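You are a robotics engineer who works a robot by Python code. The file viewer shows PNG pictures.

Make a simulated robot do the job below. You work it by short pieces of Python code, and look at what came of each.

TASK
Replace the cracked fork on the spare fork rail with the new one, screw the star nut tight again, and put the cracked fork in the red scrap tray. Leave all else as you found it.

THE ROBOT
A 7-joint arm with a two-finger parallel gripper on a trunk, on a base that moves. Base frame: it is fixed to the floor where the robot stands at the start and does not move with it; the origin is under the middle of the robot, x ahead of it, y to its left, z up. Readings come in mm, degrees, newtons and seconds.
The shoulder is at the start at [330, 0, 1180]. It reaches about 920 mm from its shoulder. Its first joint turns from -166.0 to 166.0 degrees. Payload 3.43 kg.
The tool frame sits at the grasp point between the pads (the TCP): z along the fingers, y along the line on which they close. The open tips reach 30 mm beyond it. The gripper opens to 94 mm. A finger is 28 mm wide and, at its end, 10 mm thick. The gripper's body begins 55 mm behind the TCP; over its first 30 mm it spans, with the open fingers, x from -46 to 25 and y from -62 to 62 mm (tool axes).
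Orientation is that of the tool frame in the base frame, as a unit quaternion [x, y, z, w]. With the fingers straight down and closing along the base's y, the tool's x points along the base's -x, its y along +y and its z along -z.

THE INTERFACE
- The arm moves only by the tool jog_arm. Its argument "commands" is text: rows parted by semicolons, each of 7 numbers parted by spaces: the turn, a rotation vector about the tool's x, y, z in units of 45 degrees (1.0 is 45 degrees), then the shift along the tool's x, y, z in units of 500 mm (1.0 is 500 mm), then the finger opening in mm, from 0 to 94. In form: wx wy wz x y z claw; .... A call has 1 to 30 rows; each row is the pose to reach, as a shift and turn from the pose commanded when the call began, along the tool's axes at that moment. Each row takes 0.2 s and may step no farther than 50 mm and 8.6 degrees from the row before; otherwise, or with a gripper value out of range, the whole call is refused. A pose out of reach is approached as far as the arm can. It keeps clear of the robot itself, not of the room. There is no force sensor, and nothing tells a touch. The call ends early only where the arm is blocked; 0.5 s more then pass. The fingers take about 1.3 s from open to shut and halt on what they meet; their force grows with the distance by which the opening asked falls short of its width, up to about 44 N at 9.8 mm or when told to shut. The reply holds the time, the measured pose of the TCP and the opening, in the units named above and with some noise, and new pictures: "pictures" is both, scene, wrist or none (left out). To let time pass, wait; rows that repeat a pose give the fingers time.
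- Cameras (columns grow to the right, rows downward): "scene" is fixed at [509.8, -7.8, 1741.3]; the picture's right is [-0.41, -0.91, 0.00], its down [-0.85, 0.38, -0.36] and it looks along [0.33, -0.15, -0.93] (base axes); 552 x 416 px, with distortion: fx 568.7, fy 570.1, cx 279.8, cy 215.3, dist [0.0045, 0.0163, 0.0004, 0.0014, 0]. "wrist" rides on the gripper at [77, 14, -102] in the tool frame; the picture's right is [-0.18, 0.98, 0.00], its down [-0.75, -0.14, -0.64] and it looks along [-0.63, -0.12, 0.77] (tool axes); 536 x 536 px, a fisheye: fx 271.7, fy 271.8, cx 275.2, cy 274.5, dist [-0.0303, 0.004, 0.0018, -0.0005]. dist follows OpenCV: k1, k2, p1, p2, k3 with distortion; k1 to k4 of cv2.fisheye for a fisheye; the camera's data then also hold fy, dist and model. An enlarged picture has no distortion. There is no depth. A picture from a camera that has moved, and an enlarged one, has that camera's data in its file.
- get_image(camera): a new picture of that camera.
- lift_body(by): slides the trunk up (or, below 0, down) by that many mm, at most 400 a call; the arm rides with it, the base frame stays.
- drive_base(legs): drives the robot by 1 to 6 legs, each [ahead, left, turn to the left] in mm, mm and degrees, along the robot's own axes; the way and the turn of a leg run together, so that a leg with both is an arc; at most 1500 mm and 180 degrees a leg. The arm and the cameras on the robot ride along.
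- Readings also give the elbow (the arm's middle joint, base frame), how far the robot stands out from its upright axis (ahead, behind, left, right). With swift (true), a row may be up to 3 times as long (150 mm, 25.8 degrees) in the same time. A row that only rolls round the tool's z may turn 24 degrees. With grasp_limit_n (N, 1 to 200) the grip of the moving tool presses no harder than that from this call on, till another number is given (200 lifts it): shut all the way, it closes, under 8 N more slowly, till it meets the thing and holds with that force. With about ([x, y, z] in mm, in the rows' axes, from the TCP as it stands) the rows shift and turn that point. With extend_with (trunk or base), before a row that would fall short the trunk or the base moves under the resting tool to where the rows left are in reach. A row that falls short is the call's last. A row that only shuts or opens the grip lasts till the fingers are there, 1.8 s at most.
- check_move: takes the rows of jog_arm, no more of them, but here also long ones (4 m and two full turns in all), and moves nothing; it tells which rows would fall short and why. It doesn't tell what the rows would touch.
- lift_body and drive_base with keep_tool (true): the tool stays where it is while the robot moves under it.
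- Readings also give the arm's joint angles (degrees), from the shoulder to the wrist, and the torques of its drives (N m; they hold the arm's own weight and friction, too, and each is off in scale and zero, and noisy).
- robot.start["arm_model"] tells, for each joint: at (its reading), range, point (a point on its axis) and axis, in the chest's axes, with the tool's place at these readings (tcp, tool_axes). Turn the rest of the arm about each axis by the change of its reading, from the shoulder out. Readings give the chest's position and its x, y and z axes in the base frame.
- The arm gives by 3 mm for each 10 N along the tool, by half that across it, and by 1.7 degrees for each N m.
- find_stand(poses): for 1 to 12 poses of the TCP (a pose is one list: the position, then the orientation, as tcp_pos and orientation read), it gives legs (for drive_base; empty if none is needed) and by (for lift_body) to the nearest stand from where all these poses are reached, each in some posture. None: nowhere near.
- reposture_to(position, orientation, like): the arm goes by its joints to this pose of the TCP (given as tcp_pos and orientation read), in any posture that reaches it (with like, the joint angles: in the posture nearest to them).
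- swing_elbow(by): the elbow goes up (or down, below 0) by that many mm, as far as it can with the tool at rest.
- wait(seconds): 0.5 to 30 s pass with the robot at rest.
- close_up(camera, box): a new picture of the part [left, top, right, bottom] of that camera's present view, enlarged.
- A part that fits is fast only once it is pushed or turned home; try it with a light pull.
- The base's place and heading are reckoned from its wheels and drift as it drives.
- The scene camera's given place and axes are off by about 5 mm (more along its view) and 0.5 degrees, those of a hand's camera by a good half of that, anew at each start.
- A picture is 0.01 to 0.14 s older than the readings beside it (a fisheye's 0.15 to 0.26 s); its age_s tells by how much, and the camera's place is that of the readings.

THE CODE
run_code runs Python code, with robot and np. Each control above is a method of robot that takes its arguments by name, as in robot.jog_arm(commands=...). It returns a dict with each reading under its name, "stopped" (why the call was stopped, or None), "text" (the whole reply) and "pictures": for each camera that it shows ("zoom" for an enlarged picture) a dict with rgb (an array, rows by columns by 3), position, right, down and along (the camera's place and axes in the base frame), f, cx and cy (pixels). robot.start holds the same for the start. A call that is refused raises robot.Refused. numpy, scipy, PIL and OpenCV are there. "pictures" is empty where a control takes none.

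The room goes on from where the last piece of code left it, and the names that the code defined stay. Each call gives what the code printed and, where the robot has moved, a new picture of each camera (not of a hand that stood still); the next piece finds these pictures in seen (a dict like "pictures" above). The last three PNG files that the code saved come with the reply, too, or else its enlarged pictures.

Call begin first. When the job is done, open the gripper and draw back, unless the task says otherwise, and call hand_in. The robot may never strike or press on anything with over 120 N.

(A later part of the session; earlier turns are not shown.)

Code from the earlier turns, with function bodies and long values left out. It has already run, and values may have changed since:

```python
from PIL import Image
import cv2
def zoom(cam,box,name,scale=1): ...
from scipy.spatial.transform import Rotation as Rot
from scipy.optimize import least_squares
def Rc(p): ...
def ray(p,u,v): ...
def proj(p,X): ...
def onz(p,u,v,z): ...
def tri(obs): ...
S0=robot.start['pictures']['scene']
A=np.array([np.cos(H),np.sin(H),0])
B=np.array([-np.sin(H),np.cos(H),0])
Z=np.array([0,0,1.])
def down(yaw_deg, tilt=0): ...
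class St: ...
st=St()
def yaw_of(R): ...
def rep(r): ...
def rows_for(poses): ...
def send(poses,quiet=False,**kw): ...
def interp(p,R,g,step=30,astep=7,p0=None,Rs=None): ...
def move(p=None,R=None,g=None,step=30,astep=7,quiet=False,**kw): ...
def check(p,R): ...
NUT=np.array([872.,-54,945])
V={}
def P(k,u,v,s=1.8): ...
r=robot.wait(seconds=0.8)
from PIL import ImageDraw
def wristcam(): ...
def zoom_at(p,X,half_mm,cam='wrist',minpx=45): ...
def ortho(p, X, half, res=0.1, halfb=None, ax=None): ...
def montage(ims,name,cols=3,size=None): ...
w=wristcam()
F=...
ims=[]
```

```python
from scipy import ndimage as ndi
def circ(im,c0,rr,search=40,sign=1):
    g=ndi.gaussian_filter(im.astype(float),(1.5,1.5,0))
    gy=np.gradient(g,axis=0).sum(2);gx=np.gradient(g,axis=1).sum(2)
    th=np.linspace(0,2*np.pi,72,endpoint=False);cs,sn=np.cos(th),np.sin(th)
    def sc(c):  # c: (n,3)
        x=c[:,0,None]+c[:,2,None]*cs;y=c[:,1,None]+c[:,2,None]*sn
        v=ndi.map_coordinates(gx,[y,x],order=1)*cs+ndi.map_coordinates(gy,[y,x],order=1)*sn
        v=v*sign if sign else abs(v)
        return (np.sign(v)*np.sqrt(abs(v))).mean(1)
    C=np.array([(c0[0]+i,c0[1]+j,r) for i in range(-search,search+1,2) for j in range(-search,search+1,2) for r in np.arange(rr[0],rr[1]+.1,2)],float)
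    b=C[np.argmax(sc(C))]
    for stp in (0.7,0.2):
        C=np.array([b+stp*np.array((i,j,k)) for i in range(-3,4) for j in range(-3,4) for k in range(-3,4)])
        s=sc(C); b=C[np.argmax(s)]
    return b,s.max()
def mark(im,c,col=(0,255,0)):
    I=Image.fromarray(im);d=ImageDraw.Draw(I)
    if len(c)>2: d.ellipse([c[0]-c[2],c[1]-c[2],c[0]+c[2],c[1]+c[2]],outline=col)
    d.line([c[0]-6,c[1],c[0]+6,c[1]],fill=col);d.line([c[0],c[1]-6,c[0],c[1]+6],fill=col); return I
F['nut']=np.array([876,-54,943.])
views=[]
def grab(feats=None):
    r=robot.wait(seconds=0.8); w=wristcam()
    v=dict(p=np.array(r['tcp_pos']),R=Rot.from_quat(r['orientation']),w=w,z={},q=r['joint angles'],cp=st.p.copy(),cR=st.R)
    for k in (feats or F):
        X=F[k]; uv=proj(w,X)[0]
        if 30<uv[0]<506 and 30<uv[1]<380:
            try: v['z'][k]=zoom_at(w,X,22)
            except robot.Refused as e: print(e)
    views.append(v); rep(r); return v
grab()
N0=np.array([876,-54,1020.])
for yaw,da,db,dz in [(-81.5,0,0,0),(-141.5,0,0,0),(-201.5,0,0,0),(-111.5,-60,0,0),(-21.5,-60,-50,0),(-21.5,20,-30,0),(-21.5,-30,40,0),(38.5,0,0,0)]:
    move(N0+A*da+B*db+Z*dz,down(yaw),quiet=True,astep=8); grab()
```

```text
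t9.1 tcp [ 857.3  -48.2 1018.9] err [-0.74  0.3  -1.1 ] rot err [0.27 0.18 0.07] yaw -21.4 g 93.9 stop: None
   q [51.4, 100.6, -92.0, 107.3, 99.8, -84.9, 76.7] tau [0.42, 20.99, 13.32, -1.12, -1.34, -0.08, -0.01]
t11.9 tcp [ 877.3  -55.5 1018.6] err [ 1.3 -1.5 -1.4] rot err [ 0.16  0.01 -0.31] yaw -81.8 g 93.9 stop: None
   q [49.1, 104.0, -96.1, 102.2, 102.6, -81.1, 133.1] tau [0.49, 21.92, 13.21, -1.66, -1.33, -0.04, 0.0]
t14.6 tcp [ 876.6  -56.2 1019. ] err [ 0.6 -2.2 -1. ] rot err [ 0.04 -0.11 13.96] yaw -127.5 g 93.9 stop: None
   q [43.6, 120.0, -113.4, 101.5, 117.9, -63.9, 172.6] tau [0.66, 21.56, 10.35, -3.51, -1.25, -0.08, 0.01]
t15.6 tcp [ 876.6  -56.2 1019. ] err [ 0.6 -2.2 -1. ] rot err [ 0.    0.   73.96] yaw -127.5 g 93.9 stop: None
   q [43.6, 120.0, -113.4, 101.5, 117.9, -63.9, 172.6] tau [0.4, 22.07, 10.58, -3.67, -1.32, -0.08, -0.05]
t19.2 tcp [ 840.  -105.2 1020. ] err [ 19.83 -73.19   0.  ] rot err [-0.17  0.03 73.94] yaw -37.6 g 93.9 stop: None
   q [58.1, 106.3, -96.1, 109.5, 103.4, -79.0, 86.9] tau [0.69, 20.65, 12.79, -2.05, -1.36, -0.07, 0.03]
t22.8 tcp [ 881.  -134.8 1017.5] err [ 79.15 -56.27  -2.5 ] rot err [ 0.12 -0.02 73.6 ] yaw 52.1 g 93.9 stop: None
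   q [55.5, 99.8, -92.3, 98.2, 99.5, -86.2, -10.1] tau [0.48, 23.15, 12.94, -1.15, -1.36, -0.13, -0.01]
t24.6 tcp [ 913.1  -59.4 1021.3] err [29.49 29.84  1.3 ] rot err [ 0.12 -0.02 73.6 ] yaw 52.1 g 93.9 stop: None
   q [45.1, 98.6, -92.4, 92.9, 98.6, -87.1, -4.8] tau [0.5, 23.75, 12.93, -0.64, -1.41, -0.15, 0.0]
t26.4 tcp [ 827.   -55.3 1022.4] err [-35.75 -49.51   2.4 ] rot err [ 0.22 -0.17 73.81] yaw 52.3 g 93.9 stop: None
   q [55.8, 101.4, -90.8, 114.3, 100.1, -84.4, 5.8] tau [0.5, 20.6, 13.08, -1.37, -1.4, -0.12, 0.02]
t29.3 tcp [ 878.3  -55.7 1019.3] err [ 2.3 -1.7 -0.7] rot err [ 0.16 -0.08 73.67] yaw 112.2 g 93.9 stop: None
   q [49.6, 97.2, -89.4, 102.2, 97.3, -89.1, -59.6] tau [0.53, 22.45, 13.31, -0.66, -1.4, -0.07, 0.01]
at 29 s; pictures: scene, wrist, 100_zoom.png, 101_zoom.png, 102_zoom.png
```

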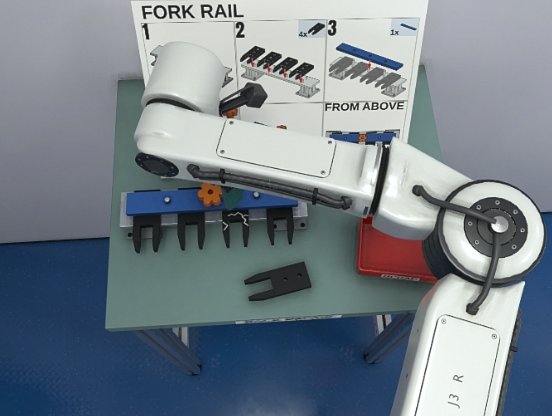

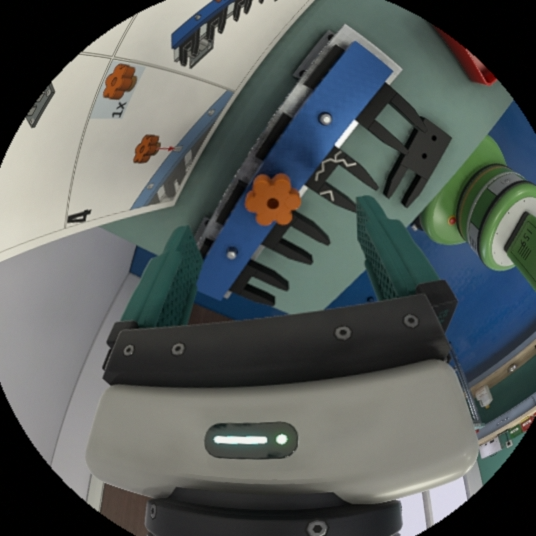

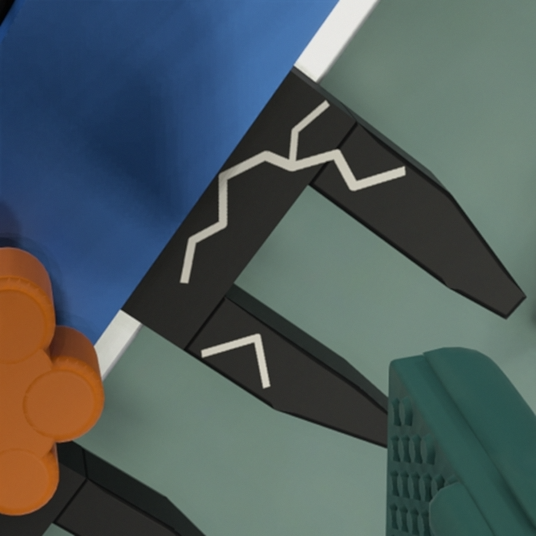

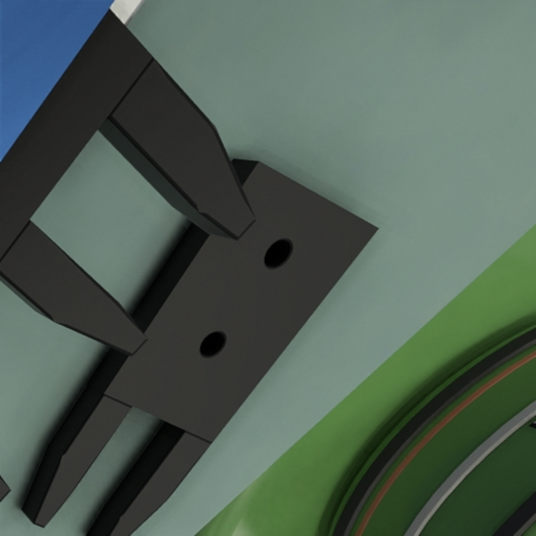

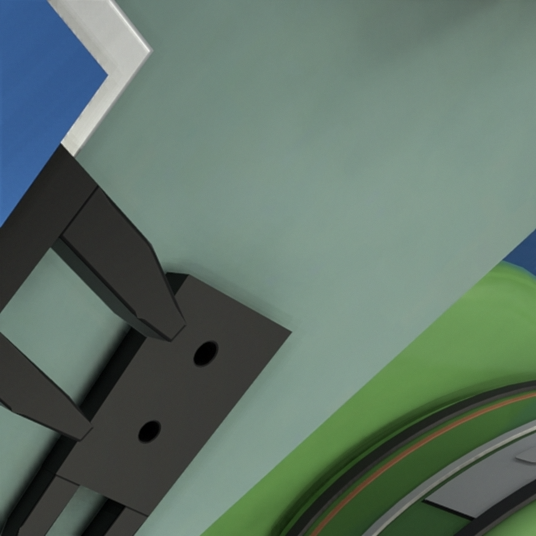

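```python
def resync(r=None):
    r=r or robot.wait(seconds=0.5)
    st.p=np.array(r['tcp_pos'],float); st.R=Rot.from_quat(r['orientation']); st.last=r
class Short(Exception): pass
def send(poses,quiet=False,tol=(7,4),**kw):
    r=robot.jog_arm(commands=rows_for(poses),**kw)
    st.p,st.R,st.g=poses[-1][0].copy(),poses[-1][1],poses[-1][2]; st.last=r
    e=np.linalg.norm(np.array(r['tcp_pos'])-st.p); a=np.degrees((Rot.from_quat(r['orientation'])*st.R.inv()).magnitude())
    if r['stopped'] or 'short' in r['text'] or e>tol[0] or a>tol[1]:
        rep(r); print('PROBLEM',r['text']); resync(r); raise Short()
    if not quiet: rep(r)
    return r
resync()
def detect(v,k,show):
    z=v['z'][k]; im,f=ortho(z,F[k],15)
    if k=='L':
        g=im.min(2).astype(float); m=g>110; lab,n=ndi.label(m); best=None
        for i in range(1,n+1):
            a=(lab==i).sum()
            if 1500<a<4200:
                cy,cx=ndi.center_of_mass(lab==i); d=np.hypot(cx-150,cy-150)
                if best is None or d<best[0]: best=(d,cx,cy,a)
        if best is None: show.append(im); return None
        c=np.array(best[1:3]); s=best[3]
    else:
        rr=dict(nut=(40,50),dowR=(24,32),h1=(33,41),h2=(33,41))[k]
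        c,s=circ(im,(150,150),rr,search=90,sign=1 if k!='dowR' else -1)
    show.append(mark(im,c)); return f(c[0],c[1]),c,s
show=[];obs=[]
for i,v in enumerate(views):
    for k in ['nut','L','h1','h2']:
        if k in v['z']:
            d=detect(v,k,show)
            if d: obs.append((i,k,d[0])); print(i,k,d[0],d[1],round(d[2],2))
        else: show.append(np.zeros((300,300,3),np.uint8))
montage(show,'a.png',cols=8,size=180)
```

```text
0 nut [879.99 -54.34 943.  ] [138.  111.1  45.1] 4.85
0 L [831.94 -57.51 904.56] [121.08 151.89] 2447
0 h1 [ 723.28 -115.62  852.  ] [170.  154.5  37. ] 3.71
0 h2 [ 719.54 -140.26  852.  ] [176.7 151.3  36.8] 4.1
1 nut [876.88 -54.05 943.  ] [146.7 141.1  44.5] 5.28
1 L [828.34 -57.62 904.56] [135.27 185.01] 2553
1 h1 [ 720.14 -115.3   852.  ] [178.5 184.9  36.8] 4.13
1 h2 [ 716.46 -139.84  852.  ] [184.  181.5  36.8] 3.89
2 nut [876.87 -53.11 943.  ] [138.  144.7  44.7] 5.19
2 L [827.55 -56.34 904.56] [126.23 197.  ] 2593
2 h1 [ 719.4  -114.15  852.  ] [170.5 196.   33.5] 3.98
2 h2 [ 715.8 -138.5  852. ] [174.  192.5  33.5] 3.96
3 nut [876.89 -53.09 943.  ] [137.8 144.5  44.7] 5.38
3 L [827.57 -56.33 904.56] [126.1  196.89] 2544
3 h1 [ 719.39 -114.14  852.  ] [170.5 196.2  33.7] 4.01
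3 h2 [ 715.82 -138.47  852.  ] [173.6 192.5  33.5] 3.91
4 nut [880.36 -53.17 943.  ] [125.8 112.   45.1] 5.27
4 L [832.66 -56.11 904.56] [105.42 150.27] 2501
4 h1 [ 724.49 -114.21  852.  ] [152.4 148.5  37.7] 3.96
4 h2 [ 720.76 -138.85  852.  ] [159.  145.1  37.2] 3.96
5 nut [881.03 -50.19 943.  ] [ 95.6 116.7  44.7] 6.22
5 h1 [ 724.52 -109.59  852.  ] [109.3 165.1  36.5] 4.29
5 h2 [ 720.83 -134.3   852.  ] [116.4 161.1  35.5] 4.37
6 nut [880.03 -52.66 943.  ] [122.3 116.9  45.3] 5.3
6 L [831.94 -54.82 904.56] [ 96.06 161.73] 2609
7 nut [880.22 -52.71 943.  ] [122.  115.   44.7] 5.22
7 L [832.92 -55.09 904.56] [ 94.98 151.59] 2312
7 h1 [ 725.39 -113.09  852.  ] [138.7 144.2  37.9] 4.07
7 h2 [ 721.75 -137.59  852.  ] [143.7 140.5  37.9] 4.18
8 nut [877.74 -50.08 943.  ] [106.7 147.7  44.9] 5.34
8 L [829.14 -52.05 904.56] [ 80.55 197.95] 2520
8 h1 [ 721.1 -109.8  852. ] [123.8 196.2  36.5] 4.26
8 h2 [ 717.33 -134.35  852.  ] [129.8 193.5  36.3] 4.31
at 30 s; pictures: scene, wrist, a.png
```

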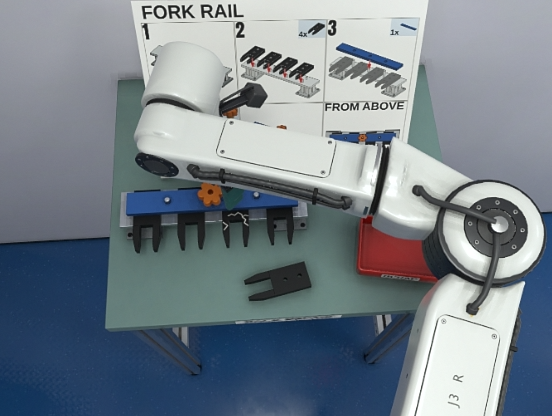

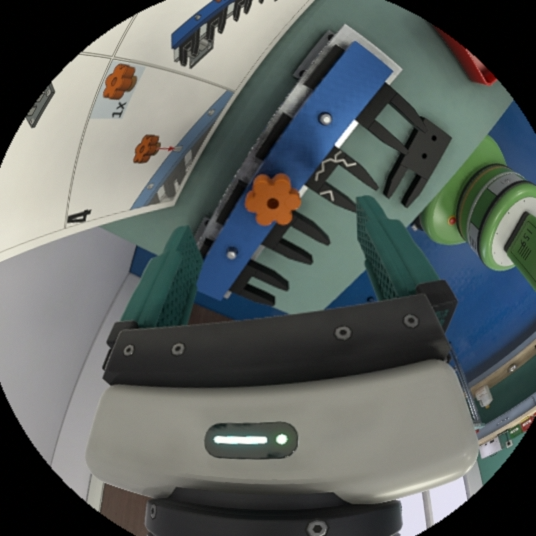

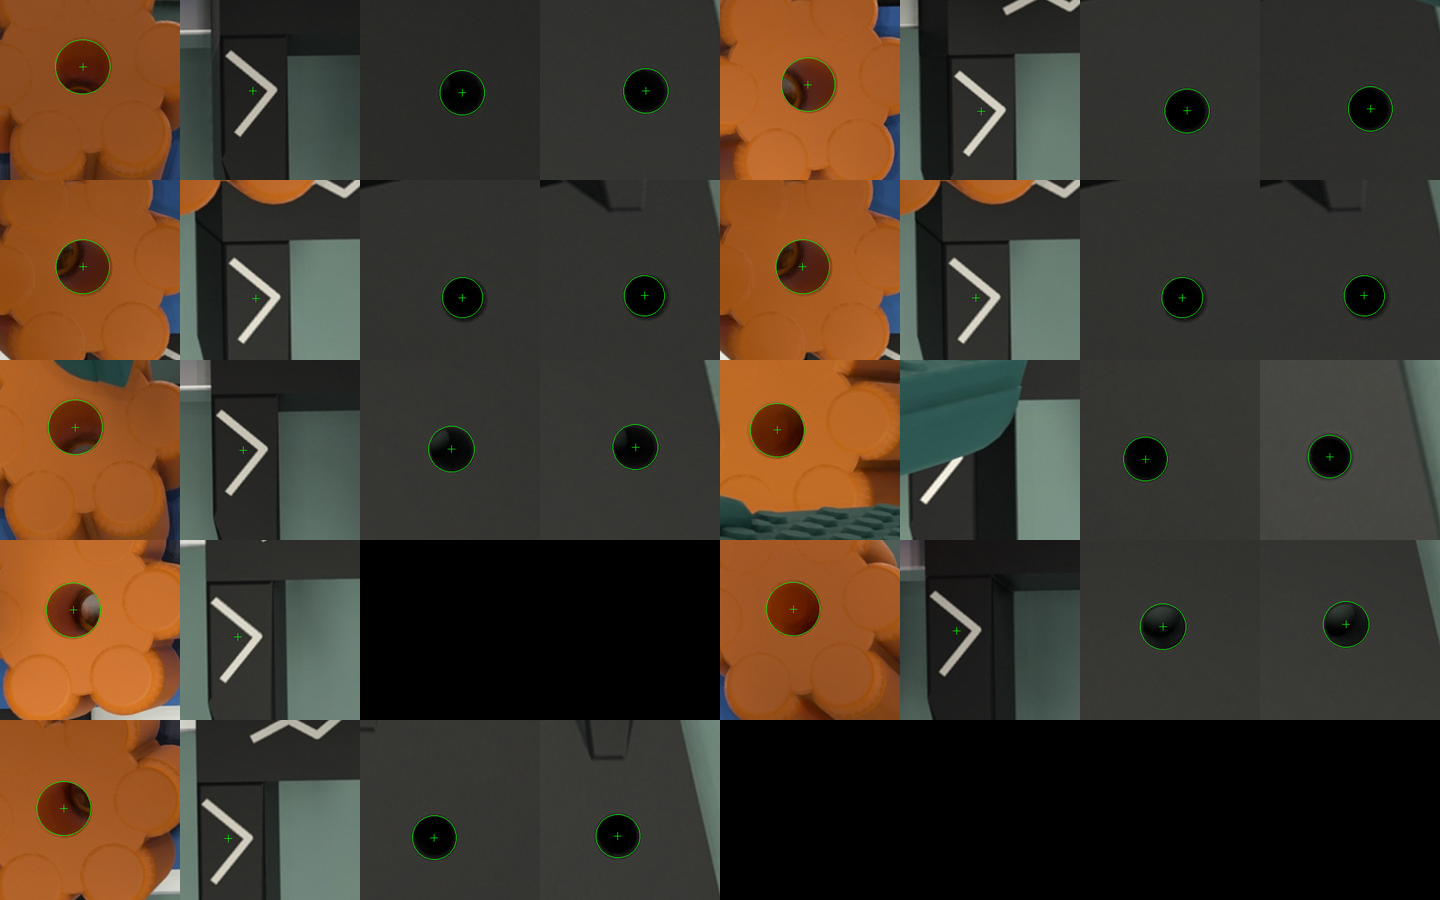

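```python
def corr(p,x=None):
    x=CAL if x is None else x
    M=Rc(p); q=dict(p); q['position']=np.array(p['position'])+M@x[:3]
    M2=M@Rot.from_rotvec(x[3:6],degrees=True).as_matrix(); q['right'],q['down'],q['along']=M2.T
    return q
O=[]
for i,k,X in obs:
    if i==3: continue
    if i==2 and k in('h1','h2'): continue
    z=views[i]['z'][k]; d=Rc(z).T@(X-z['position']); O.append((i,k,d/np.linalg.norm(d)))
def bundle(O,keys):
    def res(x):
        out=[]
        for i,k,d in O:
            c=corr(views[i]['w'],x[:6]); X=x[6+3*keys.index(k):9+3*keys.index(k)]
            dw=Rc(c)@d; e=X-c['position']; out+=list(e-dw*(e@dw))
        return np.r_[out,x[:3]/3*0.3,x[3:6]/0.3*0.3]
    s=least_squares(res,np.r_[np.zeros(6),np.concatenate([F[k] for k in keys])])
    e=s.fun[:-6].reshape(-1,3)
    for (i,k,d),ee in zip(O,e): print(i,k,ee)
    print('cal',s.x[:6],'rms',np.sqrt((e**2).sum(1).mean()))
    cov=np.linalg.inv(s.jac.T@s.jac)*0.3**2; print('sd',np.sqrt(np.diag(cov)))
    for j,k in enumerate(keys): print(k,s.x[6+3*j:9+3*j])
    return s.x
x=bundle(O,['nut','L','h1','h2']); CAL=x[:6]
```

```text
0 nut [-0.41 -0.12 -0.17]
0 L [-0.19 -0.13 -0.01]
0 h1 [ 0.2   0.09 -0.09]
0 h2 [ 0.23  0.12 -0.12]
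1 nut [ 0.43 -0.04  0.01]
1 L [ 0.38 -0.02 -0.08]
1 h1 [ 0.13 -0.25  0.05]
1 h2 [ 0.12 -0.29  0.1 ]
2 nut [-0.4   0.19  0.08]
2 L [-0.16  0.13  0.04]
4 nut [-0.3  -0.58 -0.13]
4 L [-0.39 -0.53 -0.05]
4 h1 [-0.4  -0.17  0.14]
4 h2 [-0.39 -0.11  0.13]
5 nut [-0.12 -0.1  -0.12]
5 h1 [-0.04  0.19  0.07]
5 h2 [-0.06  0.3   0.08]
6 nut [-0.7   1.06  0.26]
6 L [-0.86  0.93  0.34]
7 nut [0.55 0.03 0.35]
7 L [0.47 0.15 0.18]
7 h1 [-0.1  0.6  0. ]
7 h2 [-0.18  0.51 -0.03]
8 nut [ 0.95 -0.43 -0.28]
8 L [ 0.75 -0.53 -0.42]
8 h1 [ 0.22 -0.46 -0.18]
8 h2 [ 0.27 -0.52 -0.17]
cal [ 0.02 -0.32  0.21  0.01  0.39 -0.49] rms 0.6158492331157109
sd [0.3  1.95 2.3  0.12 0.08 0.08 0.12 0.12 3.02 0.14 0.13 3.04 0.32 0.27 3.07 0.34 0.3  3.07]
nut [878.18 -52.51 946.  ]
L [831.   -55.78 910.15]
h1 [ 726.51 -112.94  859.75]
h2 [ 723.18 -136.83  859.76]
at 30 s; pictures: none, as the robot has not moved
```

```python
keys=['nut','L','h1','h2']
for j,k in enumerate(keys): F[k]=x[6+3*j:9+3*j].copy()
NUT=F['nut'].copy()
Nxy=np.array([NUT[0],NUT[1],0])
def T(a,b,z): return Nxy+A*a+B*b+Z*z
def ab(X): return np.array([(X-Nxy)@A,(X-Nxy)@B,X[2]])
move(T(-20,0,1025),down(40),quiet=True)
move(T(-60,0,1025),down(-21.5))
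n0=len(views)
for pos,R in [(T(-70,-20,1010),down(-21.5,25)),(T(-70,-20,1010),down(-21.5,-20)),(T(-70,-20,1010),down(-21.5)*Rot.from_euler('x',20,degrees=True)),(T(-70,-20,1010),down(-21.5)*Rot.from_euler('x',-20,degrees=True)),(T(-140,0,1000),down(-21.5)),(T(-140,0,935),down(-21.5))]:
    t=robot.check_move(commands=rows_for([(pos,R,st.g)]))['text']
    print(t, 'tool z',R.as_matrix()[:,2])
```

```text
t34.8 tcp [ 821.1  -30.4 1024.9] err [-1.26  0.12 -0.1 ] rot err [-0.45  0.09  0.18] yaw -21.3 g 93.9 stop: None
   q [53.2, 106.7, -94.0, 115.7, 103.3, -79.7, 82.0] tau [0.54, 20.08, 12.92, -1.74, -1.24, -0.09, -0.08]
every row is in reach tool z [-0.39  0.15 -0.91]
every row is in reach tool z [ 0.32 -0.13 -0.94]
every row is in reach tool z [-0.13 -0.32 -0.94]
every row is in reach tool z [ 0.13  0.32 -0.94]
every row is in reach tool z [ 0.  0. -1.]
every row is in reach tool z [ 0.  0. -1.]
at 35 s; pictures: scene, wrist
```

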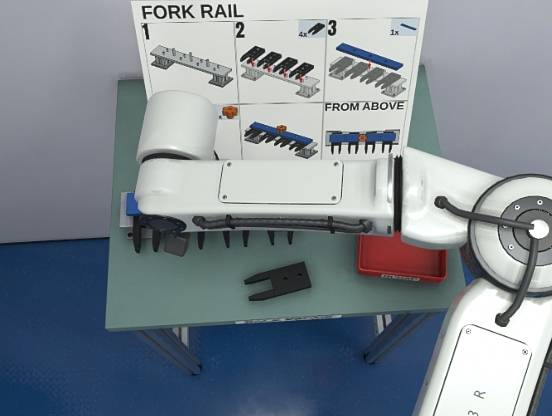

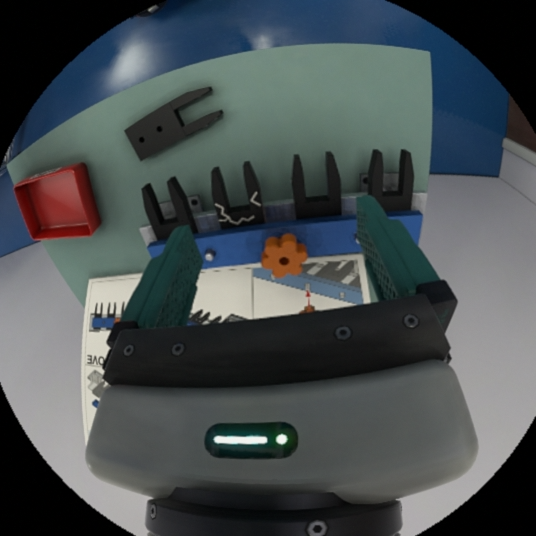

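```python
F['dowR']=np.array([853,-118,929.])
for pos,R in [(T(-45,-20,1020),down(-21.5,15)),(T(-60,-20,1010),down(-21.5,-22)),(T(-60,-30,1020),down(-21.5)*Rot.from_euler('x',18,degrees=True)),(T(-60,-10,1020),down(-21.5)*Rot.from_euler('x',-18,degrees=True)),(T(-130,0,1000),down(-21.5)),(T(-130,0,960),down(-21.5,-15))]:
    move(pos,R,quiet=True,step=20,astep=5); grab()
show=[]
for i in range(n0,len(views)):
    v=views[i]
    for k in keys:
        if k in v['z']:
            d=detect(v,k,show)
            if d: obs.append((i,k,d[0])); print(i,k,d[0],d[1],round(d[2],2))
        else: show.append(np.zeros((300,300,3),np.uint8))
montage(show,'a.png',cols=8,size=180)
V['front']=zoom('wrist',[190,180,390,330],'b.png',1.8)
```

```text
t36.7 tcp [ 828.1  -52.7 1019.3] err [-0.88  1.93 -0.7 ] rot err [-0.15 -0.13  0.25] yaw -21.3 g 93.9 stop: None
   q [50.5, 102.9, -93.8, 100.9, 116.0, -89.1, 69.8] tau [0.47, 21.83, 12.73, -1.41, -0.97, -0.21, -0.03]
t39.6 tcp [ 812.2  -49.3 1009.9] err [-2.83 -0.17 -0.1 ] rot err [-0.1  -0.03  0.24] yaw -21.2 g 93.9 stop: None
   q [59.5, 108.4, -101.7, 132.5, 73.0, -71.3, 99.3] tau [0.5, 17.93, 11.77, -1.17, -1.76, -0.18, -0.02]
t41.9 tcp [ 810.5  -57.5 1019.5] err [-0.86  0.93 -0.5 ] rot err [-0.37 -0.01  0.4 ] yaw -21.1 g 93.9 stop: None
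   q [47.5, 109.0, -99.5, 113.7, 102.1, -92.2, 84.0] tau [0.58, 20.14, 11.74, -1.79, -1.37, -0.49, -0.02]
t44.7 tcp [ 818.7  -39.9 1019.1] err [ 0.01 -0.07 -0.9 ] rot err [-0.38 -0.31  0.31] yaw -21.2 g 93.9 stop: None
   q [63.9, 97.1, -87.9, 119.8, 101.0, -70.9, 76.3] tau [0.68, 19.32, 13.0, -0.81, -1.31, 0.32, 0.0]
t46.7 tcp [ 753.8   -5.4 1002. ] err [-3.43 -0.53  2.  ] rot err [-0.04 -0.23  0.3 ] yaw -21.2 g 93.9 stop: None
   q [56.9, 103.9, -93.9, 130.4, 98.1, -78.1, 93.4] tau [0.54, 17.39, 12.04, -1.37, -1.33, -0.08, -0.04]
t48.6 tcp [756.6  -5.3 961.7] err [-0.63 -0.43  1.7 ] rot err [-0.33  0.09  0.29] yaw -21.1 g 93.9 stop: None
   q [56.4, 102.3, -104.7, 139.0, 72.0, -75.3, 107.1] tau [0.55, 17.06, 11.07, -0.1, -1.62, -0.2, 0.02]
9 nut [876.5 -54.6 946. ] [175.1 157.5  44. ] 4.98
9 L [829.29 -57.44 910.15] [171.16 159.37] 2410
9 h1 [ 724.16 -113.86  859.75] [166.7 168.   36.5] 3.98
9 h2 [ 720.51 -137.77  859.76] [168.  170.9  36.1] 3.96
10 nut [880.08 -53.61 946.  ] [152.7 127.8  43.7] 6.05
10 L [832.87 -56.48 910.15] [149.08 129.54] 2427
10 h1 [ 727.45 -112.62  859.75] [143.1 142.   33. ] 3.38
10 h2 [ 723.91 -136.48  859.76] [143.5 144.   32.5] 3.57
11 nut [878.86 -54.53 946.  ] [165.8 135.8  44.2] 5.2
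11 L [831.12 -57.3  910.15] [163.13 142.82] 2398
11 h1 [ 725.01 -113.62  859.75] [161.4 161.   34.2] 3.53
11 h2 [ 721.54 -137.53  859.76] [162.  162.2  33. ] 3.73
12 nut [879.02 -51.58 946.  ] [137.7 145.1  44. ] 5.33
12 L [831.58 -54.41 910.15] [134.66 149.15] 2311
12 h1 [ 726.1  -110.87  859.75] [131.8 160.9  37. ] 3.54
12 h2 [ 722.49 -134.87  859.76] [133.8 163.1  36.6] 3.31
13 nut [885.16 -53.62 946.  ] [134.2  80.5  40.2] 0.55
13 L [831.53 -56.07 910.15] [150.27 143.55] 2492
13 h1 [ 726.71 -112.    859.75] [140.  151.1  32.5] 3.62
13 h2 [ 723.17 -135.76  859.76] [139.5 153.5  32.5] 3.52
14 nut [867.98 -54.39 946.  ] [204.3 237.5  46.2] 0.49
14 L [832.43 -55.41 910.15] [140.79 137.61] 2632
14 h1 [ 727.08 -111.36  859.75] [132.7 150.   32.3] 3.76
14 h2 [ 723.59 -135.19  859.76] [132.7 151.7  32.3] 3.65
at 49 s; pictures: scene, wrist, a.png, b.png
```

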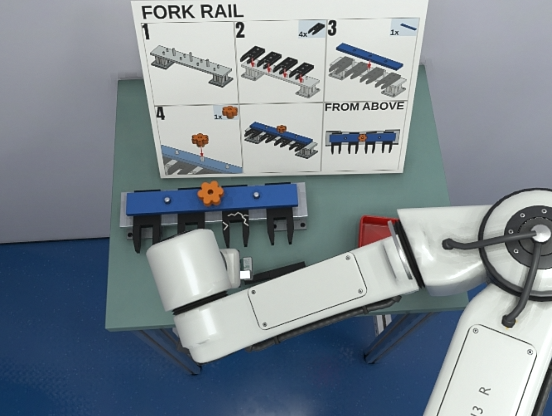

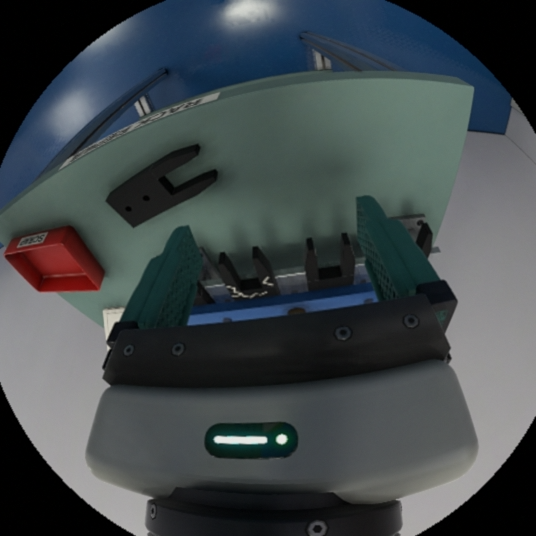

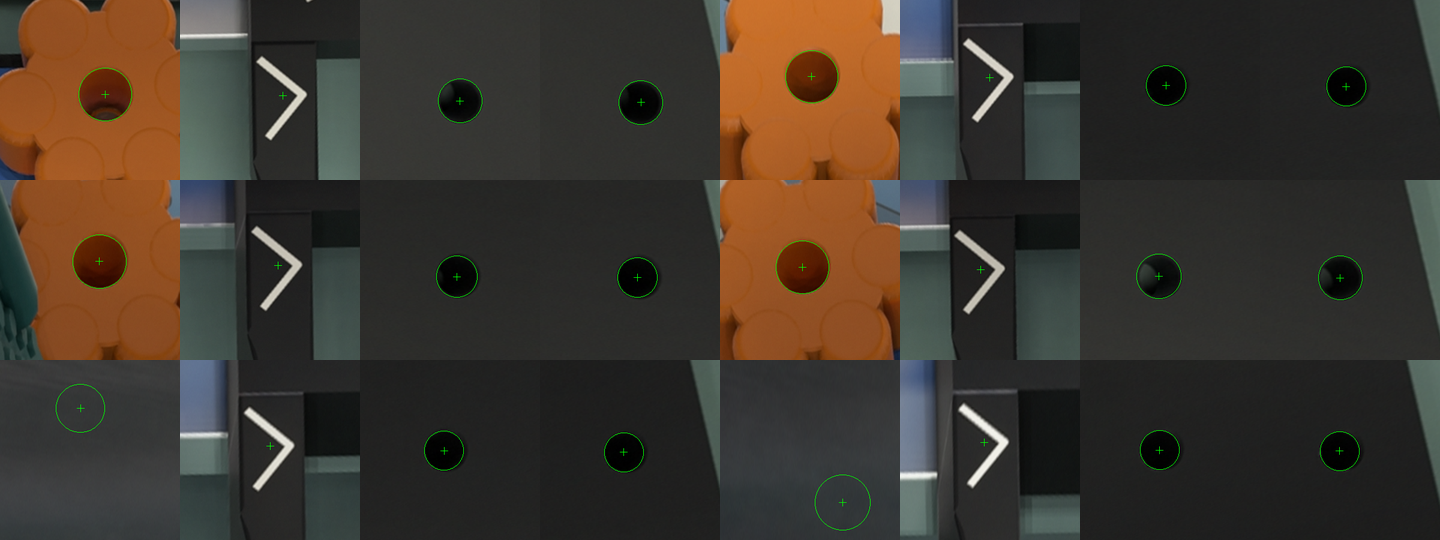

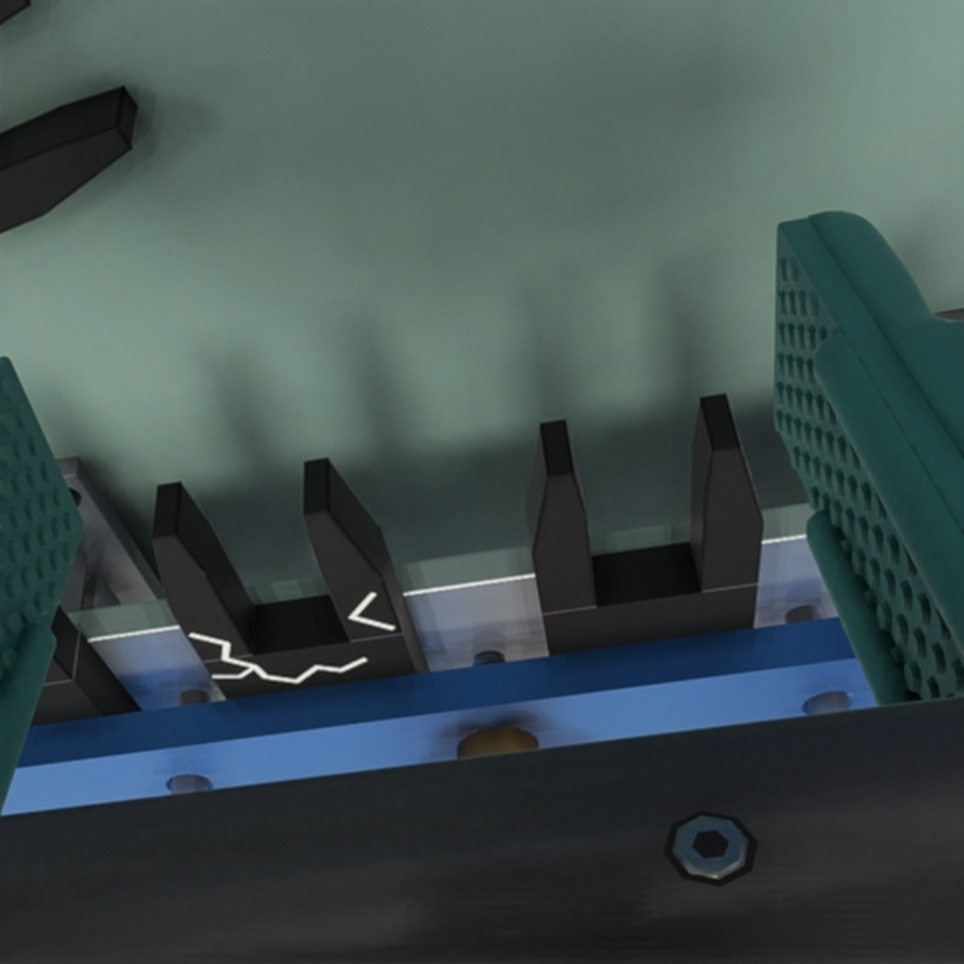

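```python
O=[]
for i,k,X in obs:
    if i==3 or (i in(13,14) and k=='nut'): continue
    z=views[i]['z'][k]; d=Rc(z).T@(X-z['position']); O.append((i,k,d/np.linalg.norm(d)))
x=bundle(O,keys); CAL=x[:6]
for j,k in enumerate(keys): F[k]=x[6+3*j:9+3*j].copy()
move(T(-110,0,1020),down(-21.5),quiet=True)
move(T(-10,-10,1020),down(-21.5),quiet=True); v=grab()
V['top']=zoom('wrist',[115,95,445,280],'a.png',1.8)
```

```text
0 nut [-0.17  0.11 -0.11]
0 L [ 0.09  0.18 -0.02]
0 h1 [ 0.45  0.2  -0.19]
0 h2 [ 0.5   0.21 -0.23]
1 nut [ 0.69 -0.16  0.06]
1 L [ 0.61 -0.   -0.14]
1 h1 [ 0.4  -0.25 -0.11]
1 h2 [ 0.43 -0.28 -0.1 ]
2 nut [-0.23 -0.02  0.08]
2 L [ 0.03  0.12 -0.04]
2 h1 [-0.06  0.16 -0.02]
2 h2 [-0.06  0.02  0.04]
4 nut [-0.43 -0.38 -0.21]
4 L [-0.52 -0.17 -0.1 ]
4 h1 [-0.55  0.08  0.1 ]
4 h2 [-0.5   0.14  0.08]
5 nut [-0.65 -0.1  -0.29]
5 h1 [-0.34  0.02  0.13]
5 h2 [-0.33  0.18  0.16]
6 nut [-0.59  0.88  0.22]
6 L [-0.74  0.83  0.3 ]
7 nut [0.51 0.48 0.47]
7 L [0.52 0.69 0.33]
7 h1 [ 0.12  0.97 -0.03]
7 h2 [ 0.07  0.89 -0.11]
8 nut [ 0.92 -0.46 -0.29]
8 L [ 0.84 -0.48 -0.43]
8 h1 [ 0.57 -0.55 -0.41]
8 h2 [ 0.64 -0.58 -0.41]
9 nut [0.72 1.45 0.11]
9 L [ 0.69  1.59 -0.1 ]
9 h1 [ 0.4   1.54 -0.59]
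9 h2 [ 0.45  1.45 -0.7 ]
10 nut [-0.02 -0.56  0.23]
10 L [-0.07 -0.32  0.07]
10 h1 [-0.11 -0.27  0.14]
10 h2 [-0.15 -0.28  0.18]
11 nut [-0.47 -0.55 -0.13]
11 L [-0.27 -0.32  0.01]
11 h1 [ 0.45 -0.17  0.03]
11 h2 [ 0.34 -0.16  0.05]
12 nut [-0.27 -0.69 -0.12]
12 L [-0.17 -0.49 -0.01]
12 h1 [ 0.08 -0.26  0.08]
12 h2 [ 0.14 -0.15  0.05]
13 L [-0.47 -0.38 -0.18]
13 h1 [-0.99 -0.47  0.13]
13 h2 [-1.02 -0.51  0.21]
14 L [-0.53 -1.27  0.32]
14 h1 [-0.44 -1.01  0.74]
14 h2 [-0.51 -0.92  0.78]
cal [ 0.27  2.16 -3.45 -0.09  0.16 -0.1 ] rms 0.8478307128310161
sd [0.25 0.32 0.26 0.06 0.05 0.05 0.11 0.1  0.32 0.11 0.1  0.3  0.16 0.16 0.32 0.18 0.18 0.32]
nut [878.33 -52.59 950.4 ]
L [831.14 -55.34 914.56]
h1 [ 726.29 -111.8   863.99]
h2 [ 722.8  -135.66  864.01]
t52.2 tcp [ 865.5  -59.1 1019. ] err [ 0.29 -0.95 -1.  ] rot err [-0.04 -0.23  0.3 ] yaw -21.2 g 93.9 stop: None
   q [51.0, 103.8, -95.1, 105.4, 101.8, -81.6, 74.2] tau [0.45, 21.19, 12.99, -1.41, -1.38, -0.1, -0.01]
at 52 s; pictures: scene, wrist, a.png
```

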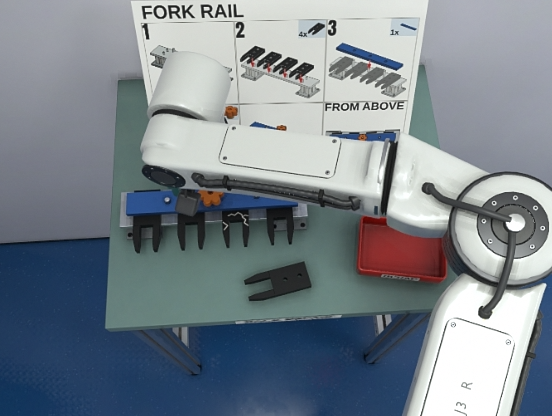

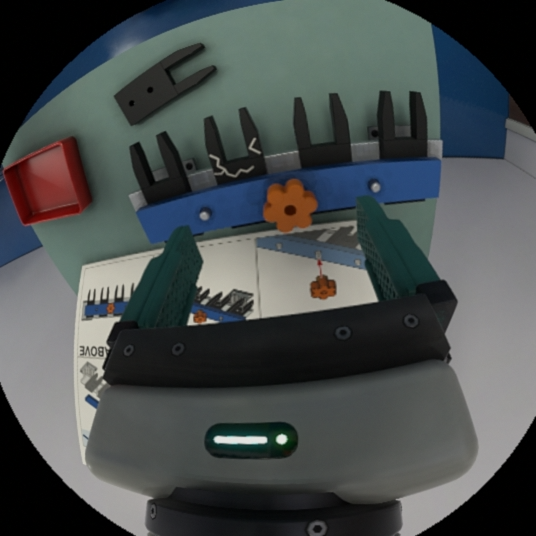

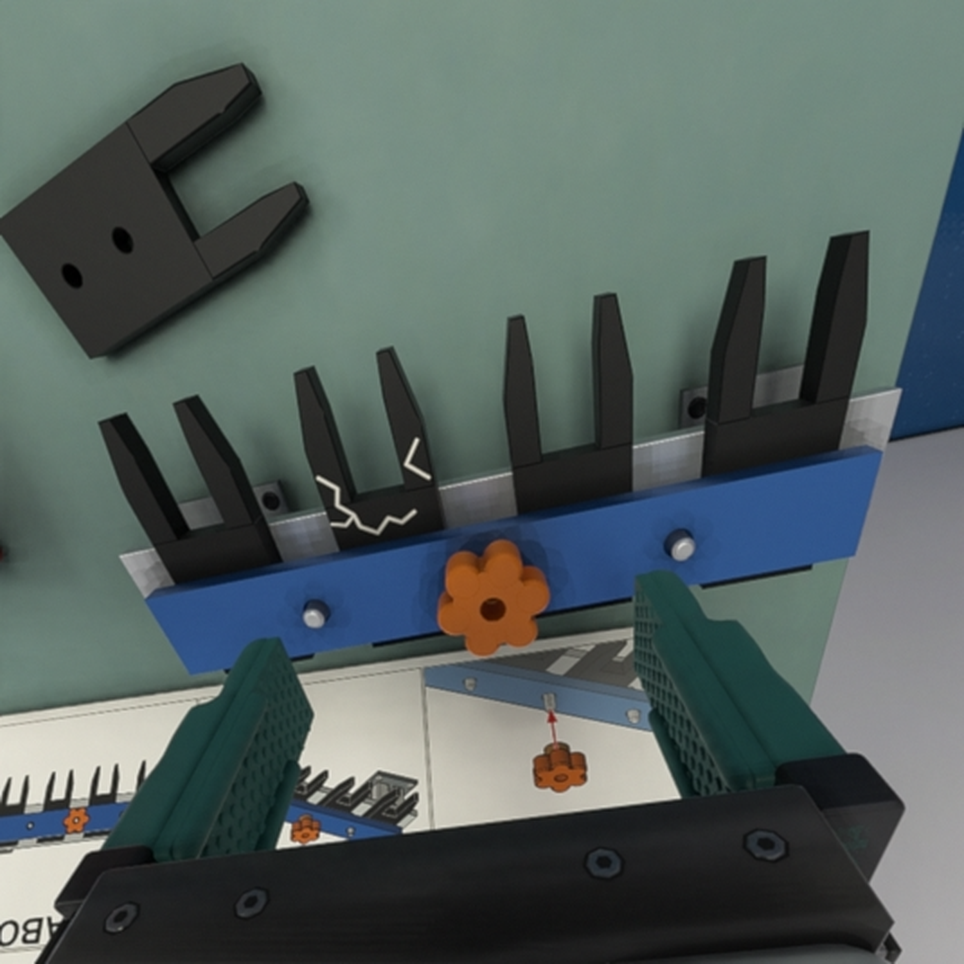

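```python
def grip(g,**kw):
    r=send([(st.p,st.R,g)],quiet=True,**kw); r=robot.wait(seconds=0.6); rep(r); st.last=r; return r
def tool_cam(p,r):
    # camera dict expressed in tool frame
    Rt=Rot.from_quat(r['orientation']).as_matrix(); q=dict(p)
    q['position']=Rt.T@(np.array(p['position'])-np.array(r['tcp_pos']))
    for k in('right','down','along'): q[k]=Rt.T@np.array(p[k])
    return q
FT={}
ims=[]
for g in (94,50,10):
    r=grip(g)
    z=robot.close_up(camera='wrist',box=[160,160,400,330])['pictures']['zoom']
    FT[g]=(tool_cam(z,r),r['gripper_width'])
    im=Image.fromarray(z['rgb']).resize((1072,1072),Image.LANCZOS); d=ImageDraw.Draw(im)
    for xx in(-14,14):
        for yy in(-1,1):
            for cam,col in((FT[g][0],(255,0,0)),(corr(FT[g][0]),(255,255,0))):
                u,vv=(proj(cam,[xx,yy*r['gripper_width']/2,30])[0]+.5)*2-.5
                d.ellipse([u-2,vv-2,u+2,vv+2],fill=col)
    im.save('g%d.png'%g)
print(FT[94][0]['position'])
```

```text
t53.0 tcp [ 865.5  -59.1 1019. ] err [ 0.29 -0.95 -1.  ] rot err [-0.04 -0.23  0.3 ] yaw -21.2 g 93.9 stop: None
   q [51.0, 103.8, -95.1, 105.4, 101.8, -81.6, 74.2] tau [0.49, 21.56, 13.05, -1.54, -1.37, -0.12, -0.05]
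t54.8 tcp [ 865.1  -58.8 1019.1] err [-0.11 -0.65 -0.9 ] rot err [-0.16 -0.2   0.3 ] yaw -21.2 g 50.2 stop: None
   q [51.0, 103.8, -95.0, 105.5, 101.9, -81.6, 74.2] tau [0.59, 21.47, 12.67, -1.66, -1.33, -0.12, -0.01]
t56.4 tcp [ 865.3  -58.9 1018.7] err [ 0.09 -0.75 -1.3 ] rot err [-0.16 -0.2   0.3 ] yaw -21.2 g 10.3 stop: None
   q [51.0, 103.8, -95.1, 105.4, 101.8, -81.6, 74.2] tau [0.51, 21.54, 12.84, -1.57, -1.31, -0.1, -0.01]
[  77.54   14.35 -102.6 ]
at 56 s; pictures: scene, wrist, g94.png, g50.png, g10.png
```

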